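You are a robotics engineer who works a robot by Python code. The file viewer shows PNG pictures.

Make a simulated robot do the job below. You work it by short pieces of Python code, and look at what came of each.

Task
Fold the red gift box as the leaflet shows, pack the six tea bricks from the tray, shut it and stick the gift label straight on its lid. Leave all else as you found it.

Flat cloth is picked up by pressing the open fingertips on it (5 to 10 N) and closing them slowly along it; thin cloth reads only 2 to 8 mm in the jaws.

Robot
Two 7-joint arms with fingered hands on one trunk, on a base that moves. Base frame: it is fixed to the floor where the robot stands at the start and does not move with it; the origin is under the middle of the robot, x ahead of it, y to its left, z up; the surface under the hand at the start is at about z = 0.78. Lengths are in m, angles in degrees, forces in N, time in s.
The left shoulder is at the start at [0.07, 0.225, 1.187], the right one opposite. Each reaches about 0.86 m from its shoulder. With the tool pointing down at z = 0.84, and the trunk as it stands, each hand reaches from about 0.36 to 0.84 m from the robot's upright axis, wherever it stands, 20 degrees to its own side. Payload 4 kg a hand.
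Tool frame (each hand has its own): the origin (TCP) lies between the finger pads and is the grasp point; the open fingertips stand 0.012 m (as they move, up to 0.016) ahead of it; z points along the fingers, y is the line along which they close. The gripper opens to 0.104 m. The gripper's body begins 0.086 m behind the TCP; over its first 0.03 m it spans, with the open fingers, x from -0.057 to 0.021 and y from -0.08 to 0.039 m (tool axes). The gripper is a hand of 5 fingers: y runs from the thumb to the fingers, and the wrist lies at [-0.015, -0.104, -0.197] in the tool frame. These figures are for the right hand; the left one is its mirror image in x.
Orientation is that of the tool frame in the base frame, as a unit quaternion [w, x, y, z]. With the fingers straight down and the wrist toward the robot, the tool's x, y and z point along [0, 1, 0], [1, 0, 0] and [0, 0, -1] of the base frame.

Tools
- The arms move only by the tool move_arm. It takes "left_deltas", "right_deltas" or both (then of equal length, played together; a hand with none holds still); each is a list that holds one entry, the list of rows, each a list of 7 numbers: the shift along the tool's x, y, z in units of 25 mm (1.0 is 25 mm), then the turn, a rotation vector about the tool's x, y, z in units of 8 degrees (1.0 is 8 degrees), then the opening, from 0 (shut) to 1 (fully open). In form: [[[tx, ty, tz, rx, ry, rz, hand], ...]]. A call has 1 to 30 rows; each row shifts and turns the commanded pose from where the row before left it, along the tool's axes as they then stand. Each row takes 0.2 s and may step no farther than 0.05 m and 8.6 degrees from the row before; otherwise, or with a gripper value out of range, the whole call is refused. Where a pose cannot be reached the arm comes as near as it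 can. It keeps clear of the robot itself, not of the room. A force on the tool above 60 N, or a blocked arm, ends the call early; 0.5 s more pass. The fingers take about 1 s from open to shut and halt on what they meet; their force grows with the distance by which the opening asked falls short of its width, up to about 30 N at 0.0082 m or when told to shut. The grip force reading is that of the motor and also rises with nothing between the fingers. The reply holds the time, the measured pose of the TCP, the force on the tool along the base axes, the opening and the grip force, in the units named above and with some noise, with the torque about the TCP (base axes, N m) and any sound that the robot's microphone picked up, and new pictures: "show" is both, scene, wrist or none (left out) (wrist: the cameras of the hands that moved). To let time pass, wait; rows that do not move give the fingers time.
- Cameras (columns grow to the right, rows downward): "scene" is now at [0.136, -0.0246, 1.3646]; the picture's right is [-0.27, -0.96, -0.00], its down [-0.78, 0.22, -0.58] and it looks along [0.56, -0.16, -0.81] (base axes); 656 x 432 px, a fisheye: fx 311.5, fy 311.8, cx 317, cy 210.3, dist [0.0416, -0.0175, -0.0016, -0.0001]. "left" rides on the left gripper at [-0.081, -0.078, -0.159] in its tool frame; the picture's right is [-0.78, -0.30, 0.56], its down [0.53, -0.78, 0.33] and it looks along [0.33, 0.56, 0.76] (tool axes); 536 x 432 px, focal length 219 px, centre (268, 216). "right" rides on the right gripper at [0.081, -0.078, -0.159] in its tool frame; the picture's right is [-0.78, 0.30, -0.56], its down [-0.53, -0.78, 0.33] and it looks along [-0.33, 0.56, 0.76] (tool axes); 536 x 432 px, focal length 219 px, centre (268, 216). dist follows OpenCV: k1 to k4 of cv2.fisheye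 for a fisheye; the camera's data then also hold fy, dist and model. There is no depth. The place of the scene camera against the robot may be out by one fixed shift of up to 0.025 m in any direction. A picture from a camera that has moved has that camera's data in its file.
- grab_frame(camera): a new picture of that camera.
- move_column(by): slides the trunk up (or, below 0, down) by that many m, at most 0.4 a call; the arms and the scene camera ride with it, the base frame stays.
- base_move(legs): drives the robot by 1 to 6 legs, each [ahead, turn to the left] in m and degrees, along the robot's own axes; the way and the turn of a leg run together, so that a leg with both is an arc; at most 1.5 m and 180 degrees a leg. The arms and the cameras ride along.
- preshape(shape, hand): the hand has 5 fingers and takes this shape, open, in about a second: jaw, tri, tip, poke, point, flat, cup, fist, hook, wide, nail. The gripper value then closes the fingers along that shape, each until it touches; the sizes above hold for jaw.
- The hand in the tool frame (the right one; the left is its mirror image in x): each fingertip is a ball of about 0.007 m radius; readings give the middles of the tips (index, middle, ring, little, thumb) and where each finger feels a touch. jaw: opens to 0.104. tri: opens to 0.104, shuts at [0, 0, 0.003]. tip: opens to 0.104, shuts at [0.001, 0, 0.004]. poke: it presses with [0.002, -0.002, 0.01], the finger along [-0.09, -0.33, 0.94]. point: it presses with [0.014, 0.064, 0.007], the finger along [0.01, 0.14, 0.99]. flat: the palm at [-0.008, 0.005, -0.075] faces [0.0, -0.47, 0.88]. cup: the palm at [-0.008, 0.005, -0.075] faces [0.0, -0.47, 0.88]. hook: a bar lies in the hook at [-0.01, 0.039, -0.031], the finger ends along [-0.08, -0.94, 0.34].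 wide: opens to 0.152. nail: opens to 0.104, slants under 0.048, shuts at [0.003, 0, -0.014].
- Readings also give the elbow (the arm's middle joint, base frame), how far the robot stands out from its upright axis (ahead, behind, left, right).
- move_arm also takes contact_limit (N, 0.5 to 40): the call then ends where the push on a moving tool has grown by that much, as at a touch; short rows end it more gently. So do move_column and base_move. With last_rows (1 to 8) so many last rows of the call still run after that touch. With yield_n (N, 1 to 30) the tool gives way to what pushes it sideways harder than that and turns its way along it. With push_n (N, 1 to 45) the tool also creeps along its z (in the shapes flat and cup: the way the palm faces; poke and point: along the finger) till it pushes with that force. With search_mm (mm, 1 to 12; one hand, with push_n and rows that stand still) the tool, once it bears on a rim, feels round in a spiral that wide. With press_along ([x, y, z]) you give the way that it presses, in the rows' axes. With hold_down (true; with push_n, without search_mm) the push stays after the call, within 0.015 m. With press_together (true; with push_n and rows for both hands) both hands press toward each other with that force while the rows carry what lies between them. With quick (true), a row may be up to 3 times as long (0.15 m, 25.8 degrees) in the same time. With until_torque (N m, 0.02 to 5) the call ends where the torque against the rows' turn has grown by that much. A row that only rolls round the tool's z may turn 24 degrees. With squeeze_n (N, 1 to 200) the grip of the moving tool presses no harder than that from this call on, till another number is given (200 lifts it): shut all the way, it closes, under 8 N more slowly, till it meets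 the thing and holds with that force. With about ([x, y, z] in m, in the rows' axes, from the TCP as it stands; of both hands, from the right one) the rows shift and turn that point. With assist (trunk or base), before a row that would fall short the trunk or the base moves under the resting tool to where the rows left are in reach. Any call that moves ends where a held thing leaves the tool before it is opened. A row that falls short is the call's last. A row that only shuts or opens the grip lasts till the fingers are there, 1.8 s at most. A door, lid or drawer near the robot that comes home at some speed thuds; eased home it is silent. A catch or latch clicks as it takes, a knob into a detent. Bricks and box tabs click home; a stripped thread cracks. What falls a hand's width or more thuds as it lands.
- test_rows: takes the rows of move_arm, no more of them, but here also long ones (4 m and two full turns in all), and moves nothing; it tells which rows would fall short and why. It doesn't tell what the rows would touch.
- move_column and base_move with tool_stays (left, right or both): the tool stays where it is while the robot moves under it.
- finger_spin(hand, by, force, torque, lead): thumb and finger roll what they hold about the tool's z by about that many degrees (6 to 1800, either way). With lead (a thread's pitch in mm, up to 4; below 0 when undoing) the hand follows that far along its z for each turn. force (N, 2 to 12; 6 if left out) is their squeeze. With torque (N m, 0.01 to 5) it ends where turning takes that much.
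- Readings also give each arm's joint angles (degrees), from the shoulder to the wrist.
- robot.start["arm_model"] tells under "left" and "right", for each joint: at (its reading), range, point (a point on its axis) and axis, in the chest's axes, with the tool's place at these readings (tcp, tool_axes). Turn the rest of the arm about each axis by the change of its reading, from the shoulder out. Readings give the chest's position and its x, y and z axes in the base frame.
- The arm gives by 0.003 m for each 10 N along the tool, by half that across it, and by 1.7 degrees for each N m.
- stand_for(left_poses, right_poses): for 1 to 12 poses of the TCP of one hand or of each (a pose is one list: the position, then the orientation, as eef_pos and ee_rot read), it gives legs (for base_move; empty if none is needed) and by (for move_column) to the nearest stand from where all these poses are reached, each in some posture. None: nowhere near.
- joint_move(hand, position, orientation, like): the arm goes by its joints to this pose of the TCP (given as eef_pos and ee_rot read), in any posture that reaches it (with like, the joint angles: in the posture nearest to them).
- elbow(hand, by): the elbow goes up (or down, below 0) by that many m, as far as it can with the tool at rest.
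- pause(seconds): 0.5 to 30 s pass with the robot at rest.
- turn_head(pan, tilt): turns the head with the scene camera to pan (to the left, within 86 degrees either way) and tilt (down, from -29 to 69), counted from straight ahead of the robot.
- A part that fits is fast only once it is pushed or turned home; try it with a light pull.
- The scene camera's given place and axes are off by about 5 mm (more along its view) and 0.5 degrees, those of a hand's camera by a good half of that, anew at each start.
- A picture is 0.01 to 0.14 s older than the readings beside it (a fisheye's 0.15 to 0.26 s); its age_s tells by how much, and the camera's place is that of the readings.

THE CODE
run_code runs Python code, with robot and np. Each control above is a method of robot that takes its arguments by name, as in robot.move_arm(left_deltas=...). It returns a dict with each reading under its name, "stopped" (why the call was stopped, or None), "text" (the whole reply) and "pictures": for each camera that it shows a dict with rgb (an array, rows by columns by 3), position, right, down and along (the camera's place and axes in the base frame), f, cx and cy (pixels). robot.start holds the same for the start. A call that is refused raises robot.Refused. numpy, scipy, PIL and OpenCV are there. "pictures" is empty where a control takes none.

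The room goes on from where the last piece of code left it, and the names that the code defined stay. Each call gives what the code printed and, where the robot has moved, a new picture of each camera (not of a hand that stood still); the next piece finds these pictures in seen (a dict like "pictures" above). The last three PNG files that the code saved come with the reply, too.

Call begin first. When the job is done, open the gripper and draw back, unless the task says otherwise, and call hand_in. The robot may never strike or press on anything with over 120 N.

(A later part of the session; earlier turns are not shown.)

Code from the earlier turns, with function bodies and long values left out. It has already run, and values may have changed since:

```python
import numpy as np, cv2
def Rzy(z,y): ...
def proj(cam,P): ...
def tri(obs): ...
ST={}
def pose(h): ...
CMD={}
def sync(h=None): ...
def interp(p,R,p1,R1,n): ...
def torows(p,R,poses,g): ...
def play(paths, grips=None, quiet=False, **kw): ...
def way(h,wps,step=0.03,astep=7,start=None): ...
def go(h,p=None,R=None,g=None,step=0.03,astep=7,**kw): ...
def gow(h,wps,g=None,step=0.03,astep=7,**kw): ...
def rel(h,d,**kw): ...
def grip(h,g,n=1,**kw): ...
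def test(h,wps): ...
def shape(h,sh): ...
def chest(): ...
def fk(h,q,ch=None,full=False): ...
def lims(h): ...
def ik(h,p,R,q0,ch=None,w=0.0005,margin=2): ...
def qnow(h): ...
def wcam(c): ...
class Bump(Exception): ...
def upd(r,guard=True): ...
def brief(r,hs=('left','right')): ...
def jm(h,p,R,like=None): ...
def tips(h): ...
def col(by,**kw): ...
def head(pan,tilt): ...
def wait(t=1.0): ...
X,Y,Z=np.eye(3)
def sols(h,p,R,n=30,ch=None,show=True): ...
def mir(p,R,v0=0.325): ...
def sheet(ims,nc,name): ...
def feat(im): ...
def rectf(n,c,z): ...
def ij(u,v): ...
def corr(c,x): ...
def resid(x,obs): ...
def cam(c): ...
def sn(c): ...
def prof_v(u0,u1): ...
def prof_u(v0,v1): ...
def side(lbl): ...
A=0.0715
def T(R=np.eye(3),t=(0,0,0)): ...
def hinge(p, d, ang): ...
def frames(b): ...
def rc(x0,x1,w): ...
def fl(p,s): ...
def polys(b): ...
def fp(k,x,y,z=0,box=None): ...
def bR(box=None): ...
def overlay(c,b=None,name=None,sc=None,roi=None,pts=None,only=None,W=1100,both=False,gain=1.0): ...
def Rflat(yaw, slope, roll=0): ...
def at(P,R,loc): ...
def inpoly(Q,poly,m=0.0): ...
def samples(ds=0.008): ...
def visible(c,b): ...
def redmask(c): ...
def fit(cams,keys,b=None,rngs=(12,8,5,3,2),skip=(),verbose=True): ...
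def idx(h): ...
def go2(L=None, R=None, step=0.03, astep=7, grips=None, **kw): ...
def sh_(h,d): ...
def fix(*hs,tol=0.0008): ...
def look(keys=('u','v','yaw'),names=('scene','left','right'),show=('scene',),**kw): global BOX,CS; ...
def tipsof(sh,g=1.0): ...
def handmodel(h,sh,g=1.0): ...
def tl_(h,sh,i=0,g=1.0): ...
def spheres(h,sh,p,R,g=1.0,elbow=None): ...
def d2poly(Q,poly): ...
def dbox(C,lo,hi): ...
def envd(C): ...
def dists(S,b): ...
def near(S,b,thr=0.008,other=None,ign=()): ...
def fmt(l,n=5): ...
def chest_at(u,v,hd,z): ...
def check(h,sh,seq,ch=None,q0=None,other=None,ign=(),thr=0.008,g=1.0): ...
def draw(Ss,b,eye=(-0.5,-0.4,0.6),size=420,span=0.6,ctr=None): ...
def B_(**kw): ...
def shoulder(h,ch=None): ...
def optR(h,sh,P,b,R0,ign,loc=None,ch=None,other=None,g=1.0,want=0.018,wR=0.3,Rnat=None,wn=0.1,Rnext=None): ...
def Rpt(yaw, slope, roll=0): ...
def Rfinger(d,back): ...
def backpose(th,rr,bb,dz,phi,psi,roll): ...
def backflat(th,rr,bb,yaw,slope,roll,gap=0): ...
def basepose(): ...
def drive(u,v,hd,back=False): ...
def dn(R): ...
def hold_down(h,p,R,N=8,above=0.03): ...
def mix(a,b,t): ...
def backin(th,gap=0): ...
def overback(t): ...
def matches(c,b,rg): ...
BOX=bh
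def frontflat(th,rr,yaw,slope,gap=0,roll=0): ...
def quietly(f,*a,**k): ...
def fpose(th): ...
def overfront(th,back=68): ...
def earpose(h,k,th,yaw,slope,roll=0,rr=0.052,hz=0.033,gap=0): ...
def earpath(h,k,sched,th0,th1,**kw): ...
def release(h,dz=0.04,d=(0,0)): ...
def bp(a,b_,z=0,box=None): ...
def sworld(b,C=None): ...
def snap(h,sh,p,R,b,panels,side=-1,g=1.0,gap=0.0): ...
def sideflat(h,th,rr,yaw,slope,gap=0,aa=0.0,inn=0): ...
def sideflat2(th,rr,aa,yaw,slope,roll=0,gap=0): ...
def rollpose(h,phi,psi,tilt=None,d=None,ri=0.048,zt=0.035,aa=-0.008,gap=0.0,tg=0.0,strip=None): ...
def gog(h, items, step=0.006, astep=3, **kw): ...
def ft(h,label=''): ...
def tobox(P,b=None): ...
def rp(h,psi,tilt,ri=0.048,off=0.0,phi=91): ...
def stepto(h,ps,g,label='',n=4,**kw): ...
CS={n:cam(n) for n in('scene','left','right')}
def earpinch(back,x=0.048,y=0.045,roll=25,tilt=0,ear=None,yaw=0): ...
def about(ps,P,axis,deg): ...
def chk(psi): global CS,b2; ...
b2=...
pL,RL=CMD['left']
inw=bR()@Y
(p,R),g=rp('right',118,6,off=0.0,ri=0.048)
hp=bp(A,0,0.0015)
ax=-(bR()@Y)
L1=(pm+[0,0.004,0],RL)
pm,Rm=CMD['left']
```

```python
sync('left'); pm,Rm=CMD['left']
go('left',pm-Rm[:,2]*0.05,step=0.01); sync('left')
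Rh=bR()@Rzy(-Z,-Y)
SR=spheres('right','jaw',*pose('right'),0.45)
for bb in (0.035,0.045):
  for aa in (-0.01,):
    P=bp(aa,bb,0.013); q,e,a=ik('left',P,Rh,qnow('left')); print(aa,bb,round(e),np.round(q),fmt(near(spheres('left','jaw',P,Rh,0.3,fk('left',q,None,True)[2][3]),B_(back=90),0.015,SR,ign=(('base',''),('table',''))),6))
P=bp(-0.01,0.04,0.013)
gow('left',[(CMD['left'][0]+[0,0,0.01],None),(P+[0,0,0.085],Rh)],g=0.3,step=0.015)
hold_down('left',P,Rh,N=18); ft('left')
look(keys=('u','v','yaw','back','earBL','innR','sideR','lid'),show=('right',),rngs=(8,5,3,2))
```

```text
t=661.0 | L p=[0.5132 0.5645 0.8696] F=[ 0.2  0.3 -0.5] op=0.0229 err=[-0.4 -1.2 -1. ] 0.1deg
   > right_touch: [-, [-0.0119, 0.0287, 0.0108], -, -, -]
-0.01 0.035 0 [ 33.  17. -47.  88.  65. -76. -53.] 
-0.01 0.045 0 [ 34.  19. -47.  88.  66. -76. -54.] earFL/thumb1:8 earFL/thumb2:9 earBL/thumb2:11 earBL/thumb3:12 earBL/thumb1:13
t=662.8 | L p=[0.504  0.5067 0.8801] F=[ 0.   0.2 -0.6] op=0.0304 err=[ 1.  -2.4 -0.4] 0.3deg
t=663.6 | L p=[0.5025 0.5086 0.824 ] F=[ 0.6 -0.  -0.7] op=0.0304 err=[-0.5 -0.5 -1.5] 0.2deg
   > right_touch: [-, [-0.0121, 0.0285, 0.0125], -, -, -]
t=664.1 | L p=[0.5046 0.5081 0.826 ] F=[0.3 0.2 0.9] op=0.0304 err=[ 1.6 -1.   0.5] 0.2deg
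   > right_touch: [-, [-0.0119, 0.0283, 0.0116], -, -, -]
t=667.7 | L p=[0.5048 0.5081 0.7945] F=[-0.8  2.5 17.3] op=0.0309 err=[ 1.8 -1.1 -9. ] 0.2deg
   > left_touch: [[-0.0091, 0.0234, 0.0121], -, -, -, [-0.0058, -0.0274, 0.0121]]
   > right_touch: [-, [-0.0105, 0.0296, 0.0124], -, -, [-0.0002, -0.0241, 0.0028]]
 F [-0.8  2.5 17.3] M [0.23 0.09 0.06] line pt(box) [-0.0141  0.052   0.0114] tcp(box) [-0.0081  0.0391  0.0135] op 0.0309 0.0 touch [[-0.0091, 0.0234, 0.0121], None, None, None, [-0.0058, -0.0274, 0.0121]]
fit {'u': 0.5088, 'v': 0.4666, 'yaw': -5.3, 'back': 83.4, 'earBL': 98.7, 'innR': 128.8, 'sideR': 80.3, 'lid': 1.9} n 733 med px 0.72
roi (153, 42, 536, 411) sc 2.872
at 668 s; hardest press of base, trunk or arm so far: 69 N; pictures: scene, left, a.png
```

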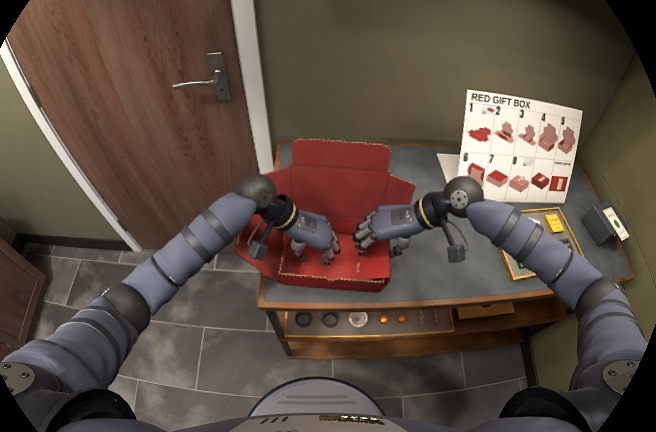

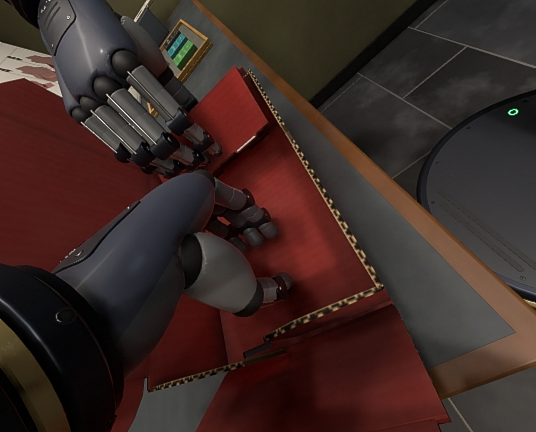

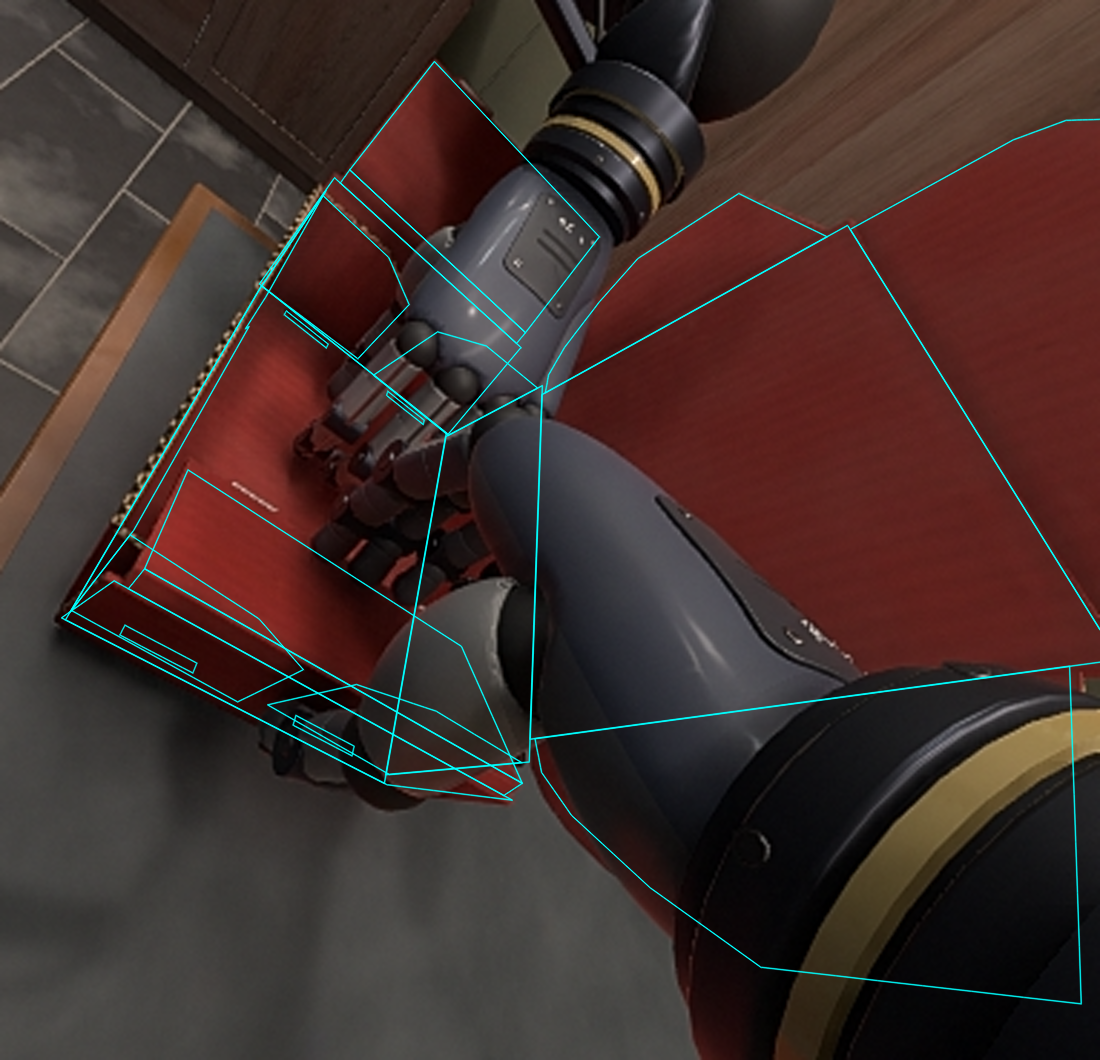

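```python
def rp2(h,k,psi,ri,zt,off=0.0,phi=90.5,gap=0.0,tmin=0,tmax=35):
    n='L' if h=='left' else 'R'; sg=1 if h=='left' else -1
    b=B_(**{'side'+n:phi,'inn'+n:psi,'strip'+n:k}); out=bR()@(sg*Y)
    Fp=fp('inn'+n,ri,sg*0.008,-0.0085-gap,b); Fb=tobox(Fp)[0]; dx=0.1175+off-sg*Fb[1]
    tilt=np.clip(np.degrees(np.arctan2(Fb[2]-zt,dx)),tmin,tmax); t=np.radians(tilt)
    y=-out*np.cos(t)+Z*np.sin(t); z=-out*np.sin(t)-Z*np.cos(t); R=Rzy(z,y)
    g=float(np.clip((dx/np.cos(t)-0.015)/0.104,0,1))
    return (Fp-y*(0.007+0.052*g)-z*0.004,R),g,b,tilt
SL=spheres('left','jaw',*pose('left'),0.3)
plan=[(25,112,0.02,0.055,0.006),(25,112,0.016,0.055,0),(35,125,0.017,0.053,0),(45,138,0.02,0.05,0),(57,150,0.025,0.046,0),(70,162,0.032,0.04,0),(82,173,0.04,0.032,0),(90,180,0.047,0.022,0)]
for k,psi,ri,zt,gap in plan:
    ps,g,b,t=rp2('right',k,psi,ri,zt,gap=gap); q,e,a=ik('right',*ps,qnow('right'))
    print(k,psi,'tilt %.0f op %.3f'%(t,g*.104),round(e),np.round(q),fmt(near(spheres('right','jaw',*ps,g),b,0.004,SL),6))
```

```text
25 112 tilt 34 op 0.030 0 [ 18.  45. -33.  92. -62.  60.  96.] earFR/thumb3:2 sideR/thumb3:2
25 112 tilt 34 op 0.023 0 [ 18.  45. -33.  92. -62.  60.  95.] innR/middle3:0 innR/index3:0 earFR/thumb3:2 sideR/thumb3:2 innR/ring3:3
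35 125 tilt 28 op 0.023 0 [ 21.  47. -38.  95. -67.  57. 101.] innR/middle3:0 innR/index3:0 earFR/thumb3:2 sideR/thumb3:2 innR/ring3:3
45 138 tilt 21 op 0.023 0 [ 27.  49. -45.  98. -74.  55. 109.] innR/middle3:0 innR/index3:0 earFR/thumb3:1 sideR/thumb3:2 innR/ring3:2
57 150 tilt 13 op 0.022 0 [ 33.  49. -52. 100. -83.  55. 120.] innR/middle3:0 innR/index3:0 earFR/thumb3:1 sideR/thumb3:2 innR/ring3:2
70 162 tilt 4 op 0.020 0 [ 38.  48. -57. 102. -94.  58. 131.] innR/middle3:-0 innR/index3:-0 earFR/thumb3:1 sideR/thumb3:1 innR/ring3:2
82 173 tilt 0 op 0.016 0 [ 39.  46. -59. 101. -98.  59. 133.] innR/index3:-0 innR/middle3:-0 earFR/thumb3:1 sideR/thumb3:1 innR/ring3:1 innR/little3:3
90 180 tilt 0 op 0.011 0 [ 38.  46. -59. 100. -98.  59. 132.] innR/index3:-0 innR/middle3:0 innR/little3:1 innR/ring3:1 earFR/thumb3:1 sideR/thumb3:1
at 668 s; hardest press of base, trunk or arm so far: 69 N; pictures: none, as the robot has not moved
```

```python
def stepto(h,ps,g,label='',n=4,**kw):
    for _ in range(2):
        r=gog(h,[(ps,g)]*n,step=0.004,astep=3,quiet=True,**kw)
        if not(r['stopped'] and 'left the tool' in str(r['stopped'])): break
    ft(h,label); print('   tips',tobox(tips(h))[[1,4]].ravel(),'other',np.round(ST[('left' if h=='right' else 'right')+'_force'],1))
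    known=('t:','left_','right_','trunk travel','robot x','stands out','chest ','head pan','right joints allow','left joints allow','hardest press','stops so far')
    for l in ST['text'].split('\n'):
        if l.strip() and not l.startswith(known): print('>>',l)
    return r
inw=bR()@Y
ps,g,b,t=rp2('right',25,112,0.025,0.055,gap=0.006,tmax=28,off=0.004); stepto('right',ps,g,'pre',n=2)
for k,psi,ri,zt,gap in plan[0:4]:
    ps,g,b,t=rp2('right',k,psi,ri,zt,gap=gap,tmax=28); stepto('right',(ps[0]+inw*0.0015,ps[1]),g,'k %d psi %d op %.4f'%(k,psi,g*.104),n=3)
    if ST['right_force'][2]>18: break
def chk(psi,k):
    global CS,b2
    CS={n:cam(n) for n in('scene','left','right')}
    b2=fit(list(CS.values()),['u','v','yaw','front','back','sideR','innR','stripR'],B_(innR=psi,sideR=89,stripR=k),rngs=(5,3,2))
    for n,f in (('right','a'),('left','b')):
        c=proj(CS[n],bp(-0.035,-0.09,0.05))[0].astype(int); x0=int(np.clip(c[0]-75,0,380)); y0=int(np.clip(c[1]-75,0,280))
        overlay(CS[n],b2,roi=(x0,y0,x0+150,y0+150),both=True,W=700,gain=1.6,name=f+'.png',only=('side','strip','inn','front','base'))
chk(psi,k)
```

```text
pre F [ 0.1 -0.7  0.3] M [ 0.   -0.01 -0.01] line pt(box) [ 0.0095 -0.0959  0.0706] tcp(box) [-0.007  -0.1001  0.0689] op 0.0353 0.0 touch [None, None, None, None, [0.0, -0.0202, 0.0065]]
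   tips [ 0.0041 -0.075   0.0774 -0.0076 -0.122   0.0545] other [-0.5 -4.7 18.5]
k 25 psi 112 op 0.0275 F [-0.7 -1.3 -0.8] M [-0.02  0.    0.  ] line pt(box) [-0.007  -0.0915  0.0624] tcp(box) [-0.0077 -0.0978  0.0736] op 0.0263 0.0 touch [None, None, None, None, [0.0005, -0.0157, 0.0062]]
   tips [ 0.0027 -0.0782  0.0793 -0.0079 -0.1145  0.0614] other [ 0.1  3.3 19.3]
k 25 psi 112 op 0.0208 F [ 0.8 -0.4  2.2] M [ 0.   -0.01  0.  ] line pt(box) [-0.0021 -0.0997  0.0709] tcp(box) [-0.0057 -0.101   0.0721] op 0.0181 2.3 touch [[0.0064, 0.0082, 0.0069], None, [-0.0284, 0.0071, 0.0041], None, None]
   tips [ 0.0053 -0.086   0.076  -0.0054 -0.1127  0.064 ] other [ 0.2 -3.3 18.6]
k 35 psi 125 op 0.0230 F [-0.4 -1.1 -0.6] M [ 0.01 -0.02  0.  ] line pt(box) [-0.0127 -0.1064  0.0796] tcp(box) [-0.0077 -0.1012  0.0666] op 0.0221 2.1 touch [[0.0052, 0.0117, 0.0072], [-0.0112, 0.0118, 0.0065], [-0.0271, 0.0097, 0.0042], None, [0.0003, -0.0108, 0.005]]
   tips [ 0.0028 -0.0839  0.0718 -0.0073 -0.1142  0.056 ] other [-1.7 -5.5 17.3]
k 45 psi 138 op 0.0230 F [0.3 1.2 3.1] M [ 0.03 -0.02  0.  ] line pt(box) [-0.0001 -0.0911  0.0573] tcp(box) [-0.006  -0.0992  0.0609] op 0.0247 0.0 touch [[0.0062, 0.0139, 0.0066], [-0.0109, 0.0134, 0.0075], None, None, None]
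   tips [ 0.0059 -0.0801  0.064  -0.0061 -0.1172  0.0512] other [-1.6 -1.4 17.1]
fit {'u': 0.5102, 'v': 0.4712, 'yaw': -5.1, 'front': 88.2, 'back': 83.1, 'sideR': 89.5, 'innR': 136.9, 'stripR': 26.8} n 596 med px 0.75
roi (159, 168, 309, 318) sc 4.667
roi (155, 46, 305, 196) sc 4.667
at 677 s; hardest press of base, trunk or arm so far: 69 N; pictures: scene, right, a.png, b.png
```

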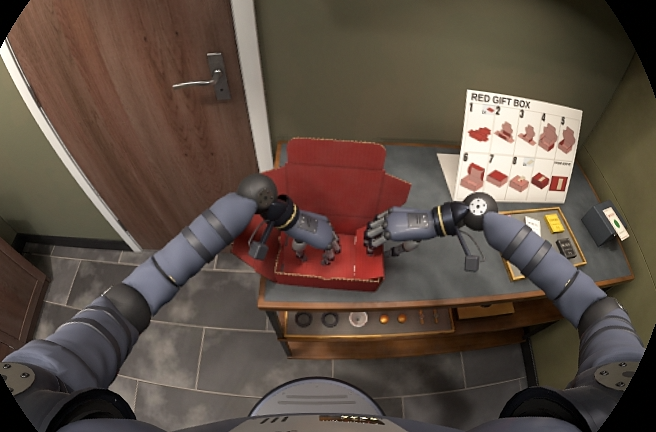

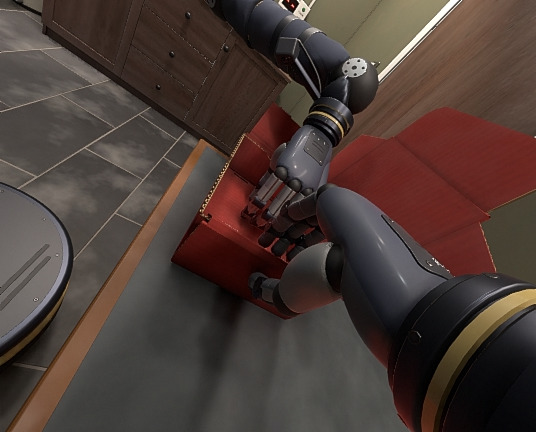

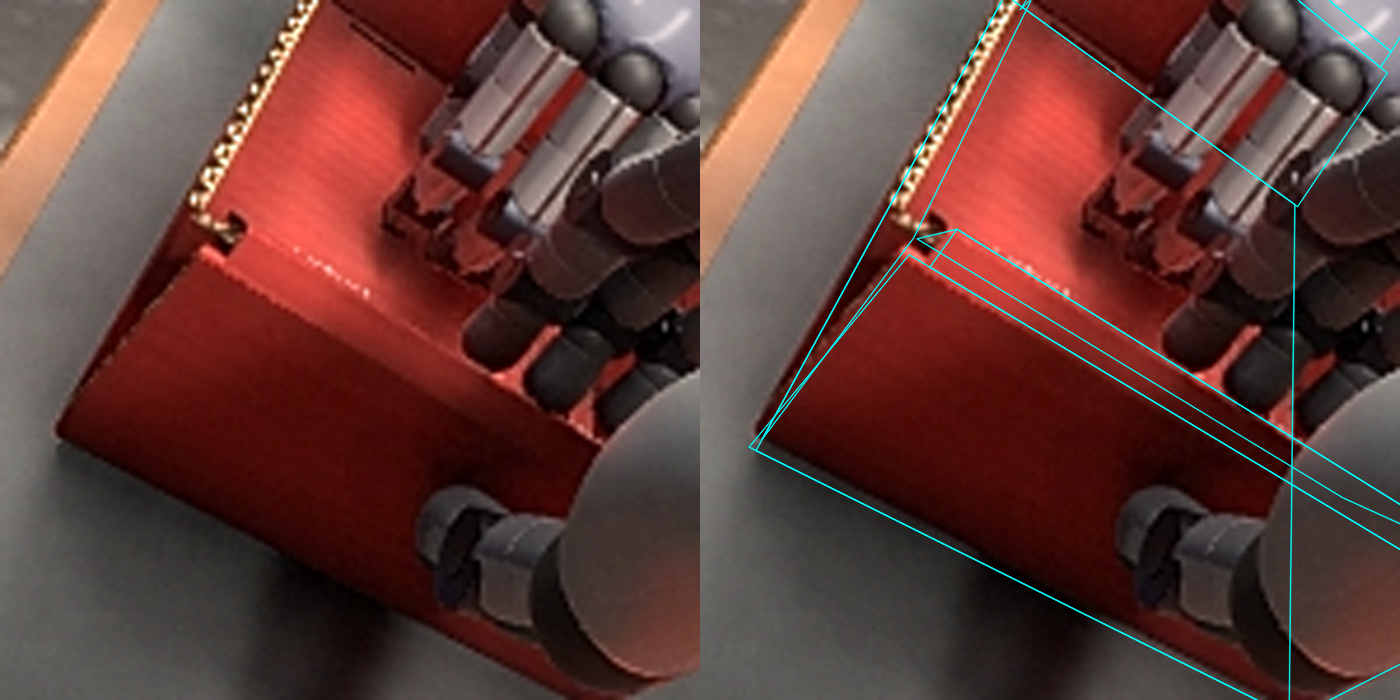

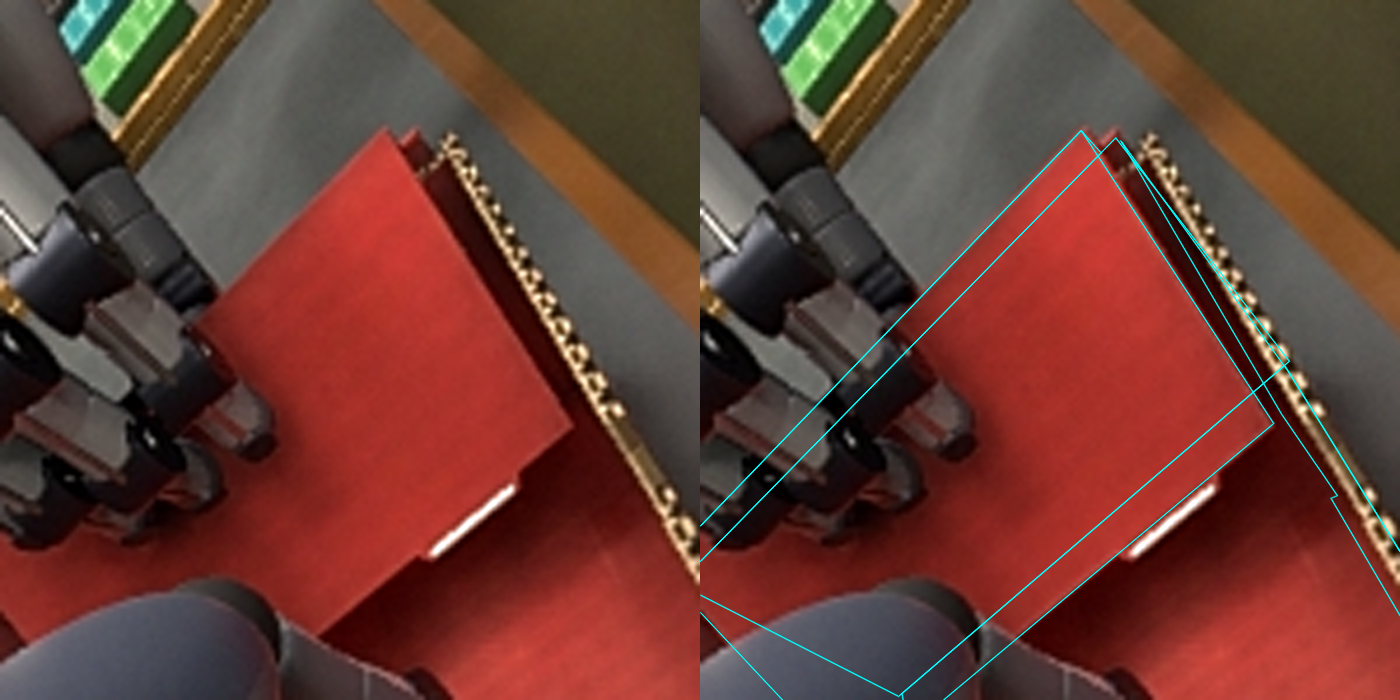

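```python
import time
for i in range(5):
    r=upd(robot.pause(seconds=0.5)); print(np.round(ST['left_force'],1),pose('left')[0],np.round(ST['right_force'],1),pose('right')[0],ST.get('left_still pressing with'))
CS={n:cam(n) for n in('scene','left','right')}
for n in CS:
    fit([CS[n]],['u','v','yaw','sideR'],B_(u=0.510,v=0.472,innR=137,sideR=87,stripR=45),rngs=(5,3,2))
b2=fit(list(CS.values()),['u','v','yaw','front','back','sideR','innR'],B_(u=0.510,v=0.473,innR=137,sideR=86,stripR=50),rngs=(4,3,2))
overlay(CS['right'],b2,name='a.png',gain=1.3); overlay(CS['left'],b2,name='b.png',gain=1.3)
```

```text
[-0.9 -1.7 18.5] [0.5026 0.5071 0.7945] [0.1 0.2 2.2] [0.4936 0.3685 0.8422] 18
[-1.3 -0.5 17.4] [0.5026 0.5072 0.7945] [0.8 1.8 2.2] [0.4936 0.3686 0.8421] 18
[ 0.2  0.1 18.8] [0.5043 0.5064 0.7952] [0.5 1.7 2.2] [0.4936 0.3687 0.8417] 18
[-0.3 -0.1 18.4] [0.5041 0.5067 0.7952] [0.9 1.5 2.9] [0.4936 0.3686 0.8417] 18
[-2.2 -0.3 17.8] [0.5032 0.5071 0.7957] [0.5 1.8 2.7] [0.4934 0.3687 0.8418] 18
fit {'u': 0.511, 'v': 0.4767, 'yaw': -5.5, 'sideR': 82.4} n 313 med px 0.49
fit {'u': 0.5107, 'v': 0.472, 'yaw': -5.2, 'sideR': 87.2} n 177 med px 1.02
fit {'u': 0.5117, 'v': 0.4754, 'yaw': -6.1, 'sideR': 85.3} n 222 med px 0.54
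fit {'u': 0.5098, 'v': 0.475, 'yaw': -5.6, 'front': 87.8, 'back': 83.0, 'sideR': 85.0, 'innR': 136.3} n 678 med px 0.63
roi (149, 81, 536, 346) sc 2.842
roi (0, 0, 536, 432) sc 2.052
at 680 s; hardest press of base, trunk or arm so far: 69 N; pictures: scene, a.png, b.png
```

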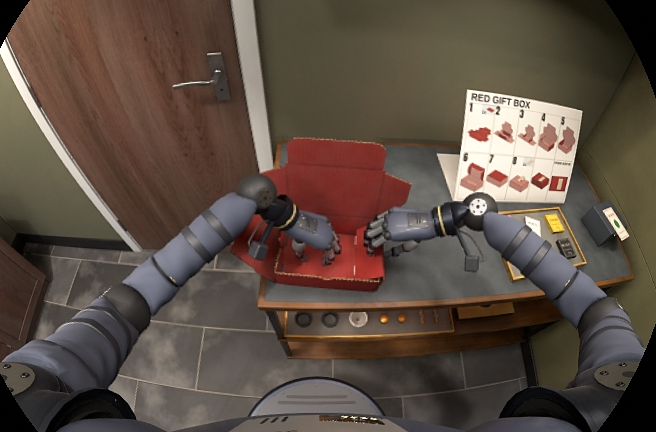

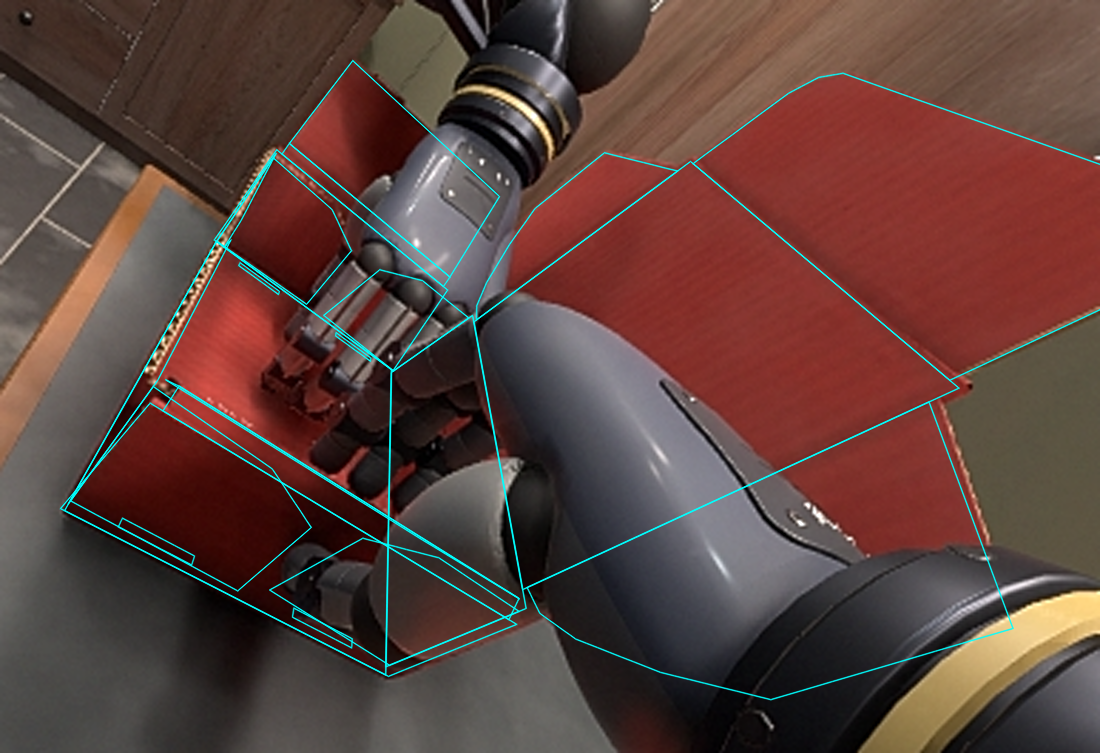

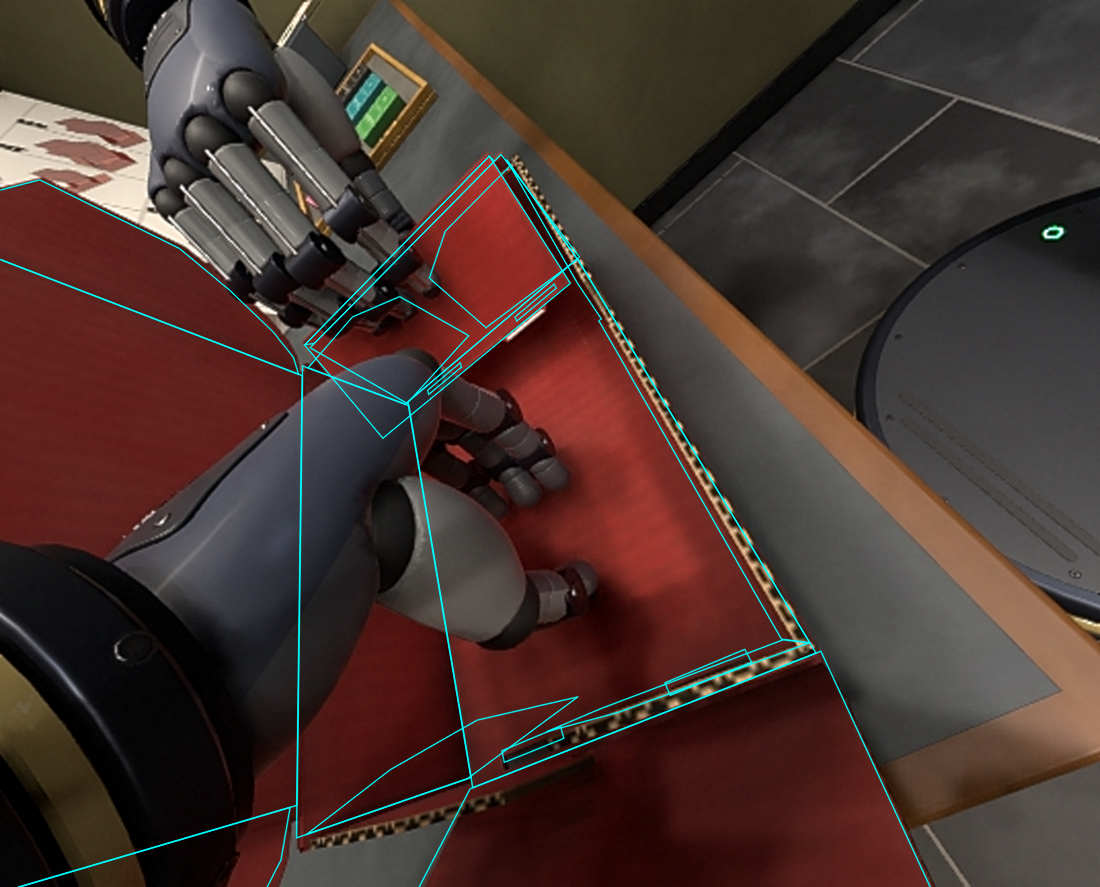

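```python
BOX.update({k:b2[k] for k in('u','v','yaw','front','back','sideR','innR','stripR')}); BOX['earBL']=88
def press(h,N,maxd=0.02,dirn=-Z):
    tot=0
    for i in range(8):
        f=-np.array(ST[h+'_force'])@dirn
        d=float(np.clip((N-f)*0.0005,-0.004,0.004))
        if i and abs(N-f)<2: break
        if tot+d>maxd: break
        tot+=d; p,R=CMD[h]; play({h:[(p+dirn*d,R)]*4},quiet=True)
    print(h,'press',np.round(ST[h+'_force'],1),pose(h)[0],'moved %.4f'%tot,ST.get(h+'_still pressing with') if 'still pressing' in ST['text'] else '')
press('left',21)
for i in range(3):
    r=upd(robot.pause(seconds=0.5)); print(np.round(ST['left_force'],1),pose('left')[0],'still pressing' in r['text'])
```

```text
left press [-0.3 -1.1 19.4] [0.503  0.5071 0.7953] moved 0.0016 
[-1.2  0.9 19.2] [0.5028 0.5072 0.7952] False
[-0.6 -0.9 20.4] [0.5028 0.5072 0.7952] False
[-0.7 -1.1 19.2] [0.5027 0.5065 0.7954] False
at 683 s; hardest press of base, trunk or arm so far: 69 N; pictures: scene
```

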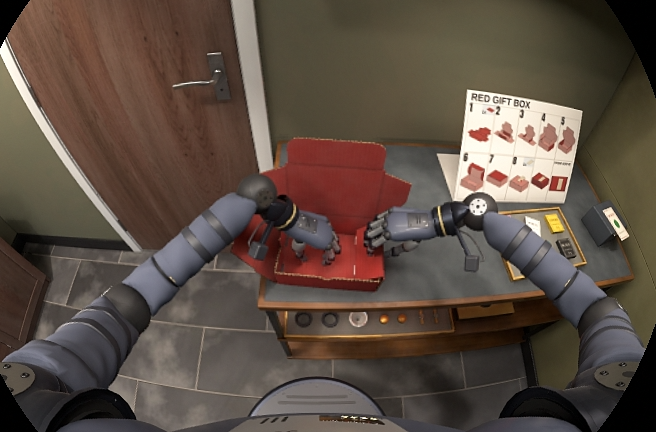

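```python
inw=bR()@Y
d=0.0
for it in range(5):
    ps,g,b,t=rp2('right',35,120,0.017,0.054,gap=0.002,tmax=28); stepto('right',(ps[0]+inw*d,ps[1]),g,'in %.4f'%d,n=3)
    if ST['right_force'][1]<-3.5: break
    d+=0.0015
for k,psi,ri,zt in ((42,130,0.016,0.052),(50,140,0.017,0.05),(58,148,0.019,0.048)):
    ps,g,b,t=rp2('right',k,psi,ri,zt,tmax=28); stepto('right',(ps[0]+inw*d,ps[1]),g,'k %d psi %d op %.4f'%(k,psi,g*.104),n=3)
    if ST['right_force'][2]>18: break
chk(psi-5,k)
```

```text
in 0.0000 F [-0.6 -1.7 -0.2] M [-0.01  0.01  0.  ] line pt(box) [-0.0062 -0.1002  0.0621] tcp(box) [-0.0065 -0.101   0.0697] op 0.0246 0.1 touch [None, None, None, None, [-0.0001, -0.0142, 0.0062]]
   tips [ 0.0048 -0.0844  0.0764 -0.0067 -0.1177  0.058 ] other [-0.4 -0.  19.6]
in 0.0015 F [ 0.1 -2.  -0.2] M [-0.04  0.02 -0.03] line pt(box) [ 0.0076 -0.0956  0.0528] tcp(box) [-0.0076 -0.0997  0.0699] op 0.024 0.0 touch [None, None, None, None, [-0.0003, -0.0138, 0.0056]]
   tips [ 0.0036 -0.0831  0.0766 -0.0078 -0.1164  0.0582] other [ 0.8  0.9 20.2]
in 0.0030 F [-0.3 -3.8  1.7] M [-0.04 -0.02  0.02] line pt(box) [-0.0091 -0.1026  0.0624] tcp(box) [-0.007  -0.0991  0.07  ] op 0.0257 0.0 touch [None, None, None, None, [-0.0003, -0.0164, 0.0059]]
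   tips [ 0.0043 -0.0826  0.0767 -0.0071 -0.1165  0.0582] other [-0.7  0.3 19.3]
k 42 psi 130 op 0.0225 F [-1.9 -4.2  3. ] M [-0.02  0.01  0.01] line pt(box) [-0.0087 -0.102   0.0622] tcp(box) [-0.0061 -0.1     0.0665] op 0.0247 3.8 touch [None, None, [-0.0274, 0.0102, 0.0036], None, [0.0016, -0.0128, 0.0051]]
   tips [ 0.005  -0.0832  0.073  -0.0074 -0.1156  0.0564] other [ 1.4  0.1 20.4]
k 50 psi 140 op 0.0218 F [-1.  -5.2  5.2] M [-0.07 -0.03  0.03] line pt(box) [-0.0068 -0.1048  0.0586] tcp(box) [-0.007  -0.0992  0.0643] op 0.0239 5.1 touch [[0.0065, 0.011, 0.0055], None, [-0.0269, 0.01, 0.0026], None, [-0.0003, -0.0114, 0.0035]]
   tips [ 0.0041 -0.0822  0.0698 -0.0072 -0.1134  0.0553] other [ 0.5  0.9 18.8]
k 58 psi 148 op 0.0211 F [-0.5 -5.8  5.1] M [-0.08  0.01  0.02] line pt(box) [-0.0078 -0.1064  0.053 ] tcp(box) [-0.0058 -0.0991  0.0613] op 0.0231 8.2 touch [[0.0061, 0.0102, 0.0044], None, [-0.0273, 0.0088, 0.0024], None, [0.0002, -0.0117, 0.0039]]
   tips [ 0.0054 -0.0821  0.064  -0.006  -0.1139  0.0534] other [ 0.3  0.2 20.1]
fit {'u': 0.5103, 'v': 0.4745, 'yaw': -5.5, 'front': 88.2, 'back': 82.9, 'sideR': 90.3, 'innR': 134.3, 'stripR': 32.9} n 647 med px 0.56
roi (161, 166, 311, 316) sc 4.667
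roi (157, 50, 307, 200) sc 4.667
at 690 s; hardest press of base, trunk or arm so far: 69 N; pictures: scene, right, a.png, b.png
```

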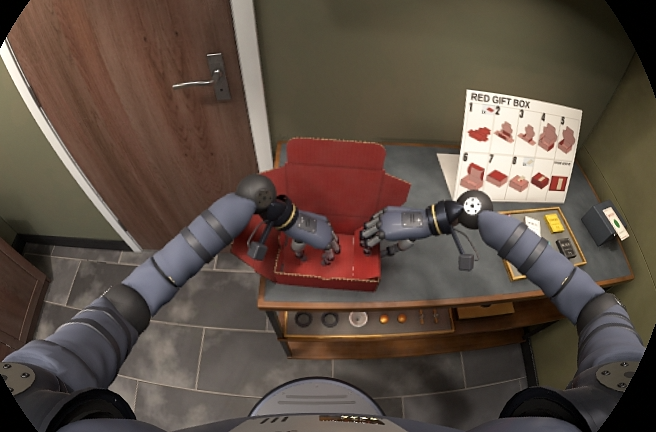

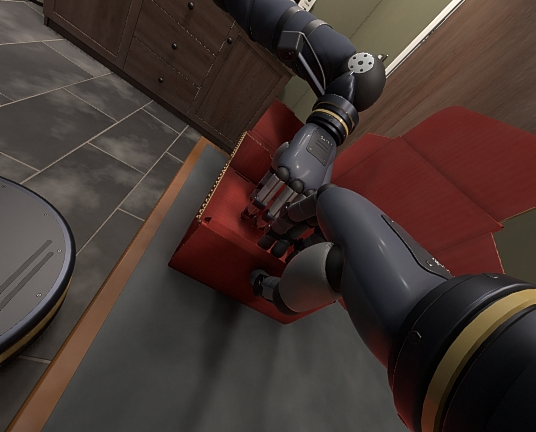

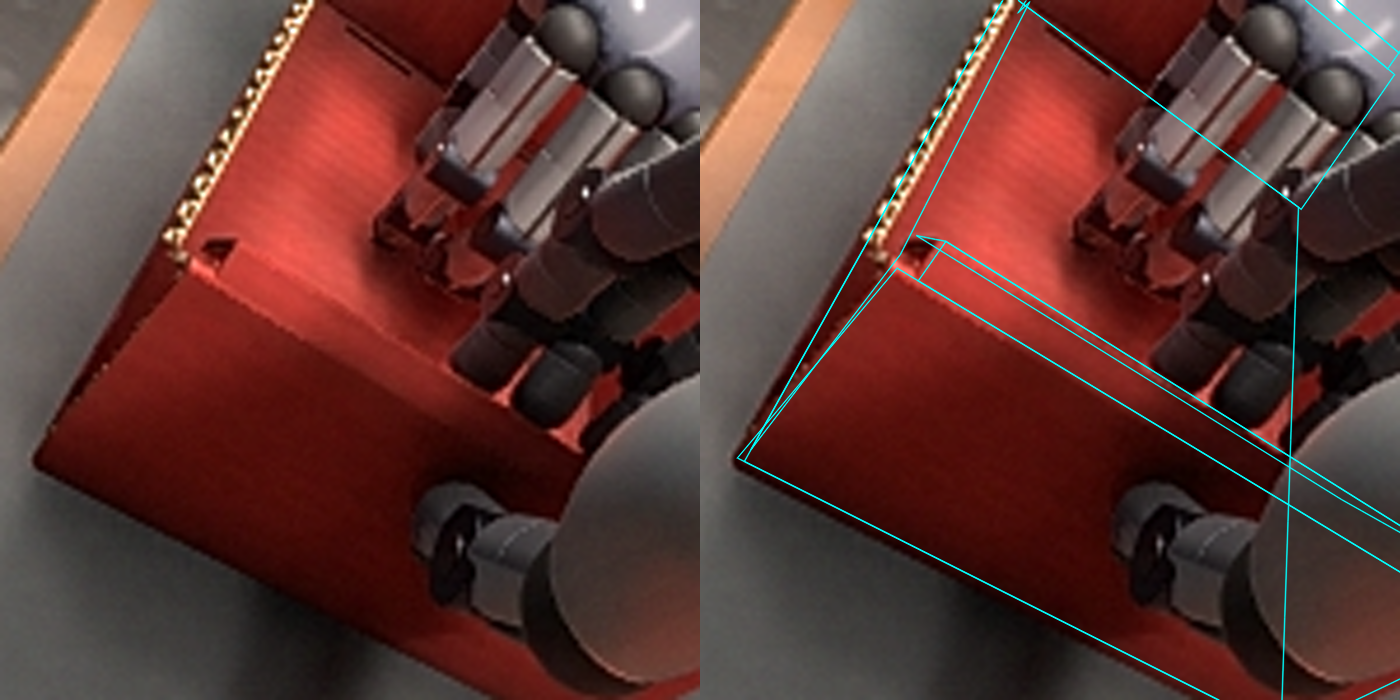

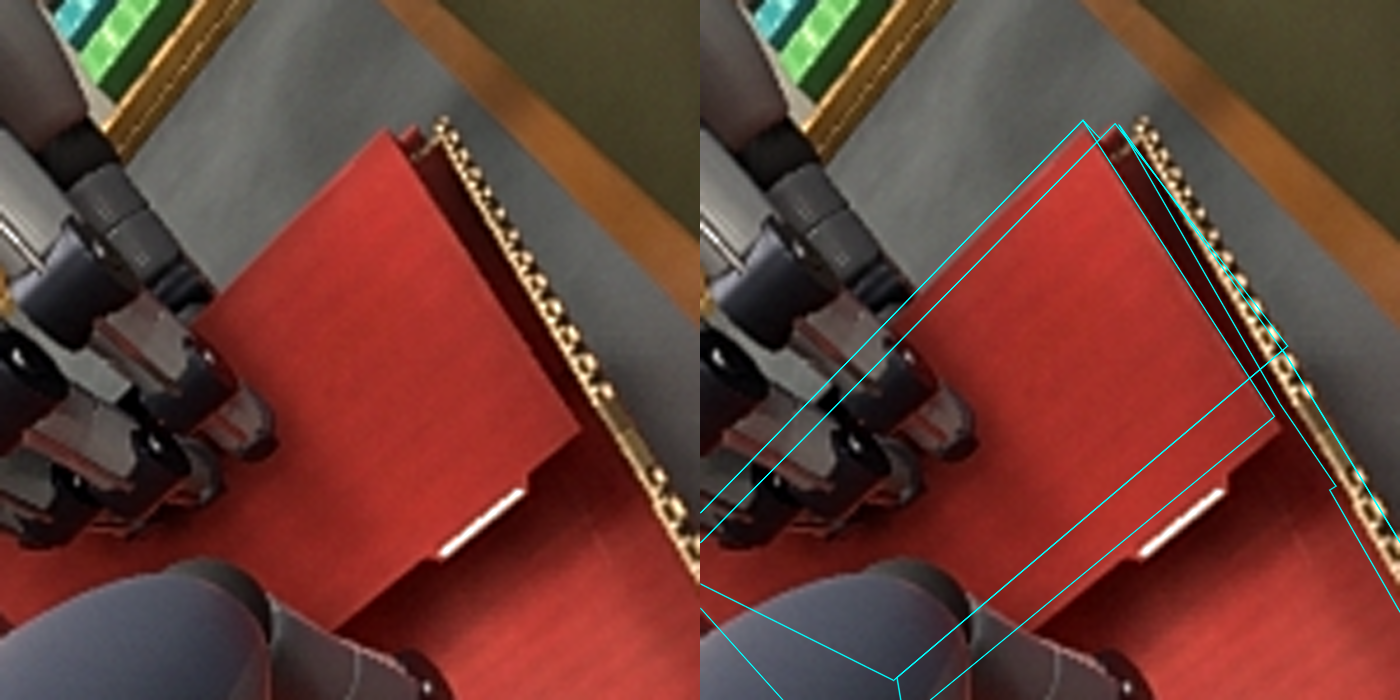

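```python
for k,psi,ri,zt in ((65,155,0.021,0.046),(72,162,0.024,0.043),(80,169,0.028,0.04)):
    ps,g,b,t=rp2('right',k,psi,ri,zt,tmax=28); stepto('right',(ps[0]+inw*0.002,ps[1]),g,'k %d psi %d op %.4f'%(k,psi,g*.104),n=3)
    if ST['right_force'][2]>20: break
chk(psi-12,60)
```

```text
k 65 psi 155 op 0.0200 F [-1.4 -5.9  6.1] M [-0.09  0.02  0.02] line pt(box) [-0.0091 -0.1074  0.0503] tcp(box) [-0.0067 -0.1003  0.0576] op 0.0216 7.1 touch [[0.0067, 0.0094, 0.0036], None, [-0.0271, 0.0079, 0.0015], None, [0.0, -0.0096, 0.0036]]
   tips [ 0.004  -0.0843  0.059  -0.0062 -0.1153  0.0514] other [ 1.8 -0.1 19.1]
k 72 psi 162 op 0.0187 F [-0.8 -6.6  6.3] M [-0.1  -0.04  0.01] line pt(box) [-0.0031 -0.108   0.0467] tcp(box) [-0.0058 -0.1005  0.0545] op 0.0197 5.4 touch [[0.0059, 0.0069, 0.0032], None, [-0.0273, 0.0069, 0.0002], None, [0.0005, -0.01, 0.0034]]
   tips [ 0.0049 -0.0857  0.0538 -0.006  -0.1147  0.0491] other [ 1.   0.8 19.5]
k 80 psi 169 op 0.0166 F [-1.8 -7.5  5.6] M [-0.09  0.03 -0.02] line pt(box) [-0.0046 -0.1073  0.0403] tcp(box) [-0.0051 -0.1014  0.0483] op 0.0174 7.9 touch [[0.0057, 0.0058, 0.0039], None, [-0.0265, 0.0065, 0.0003], None, [0.0001, -0.0085, 0.0012]]
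   tips [ 0.0064 -0.0875  0.0466 -0.0051 -0.1147  0.0451] other [ 0.9  1.4 19.4]
fit {'u': 0.5126, 'v': 0.4765, 'yaw': -5.3, 'front': 86.1, 'back': 83.6, 'sideR': 92.6, 'innR': 161.0, 'stripR': 8.0} n 615 med px 0.70
roi (169, 158, 319, 308) sc 4.667
roi (156, 51, 306, 201) sc 4.667
at 694 s; hardest press of base, trunk or arm so far: 69 N; pictures: scene, right, a.png, b.png
```

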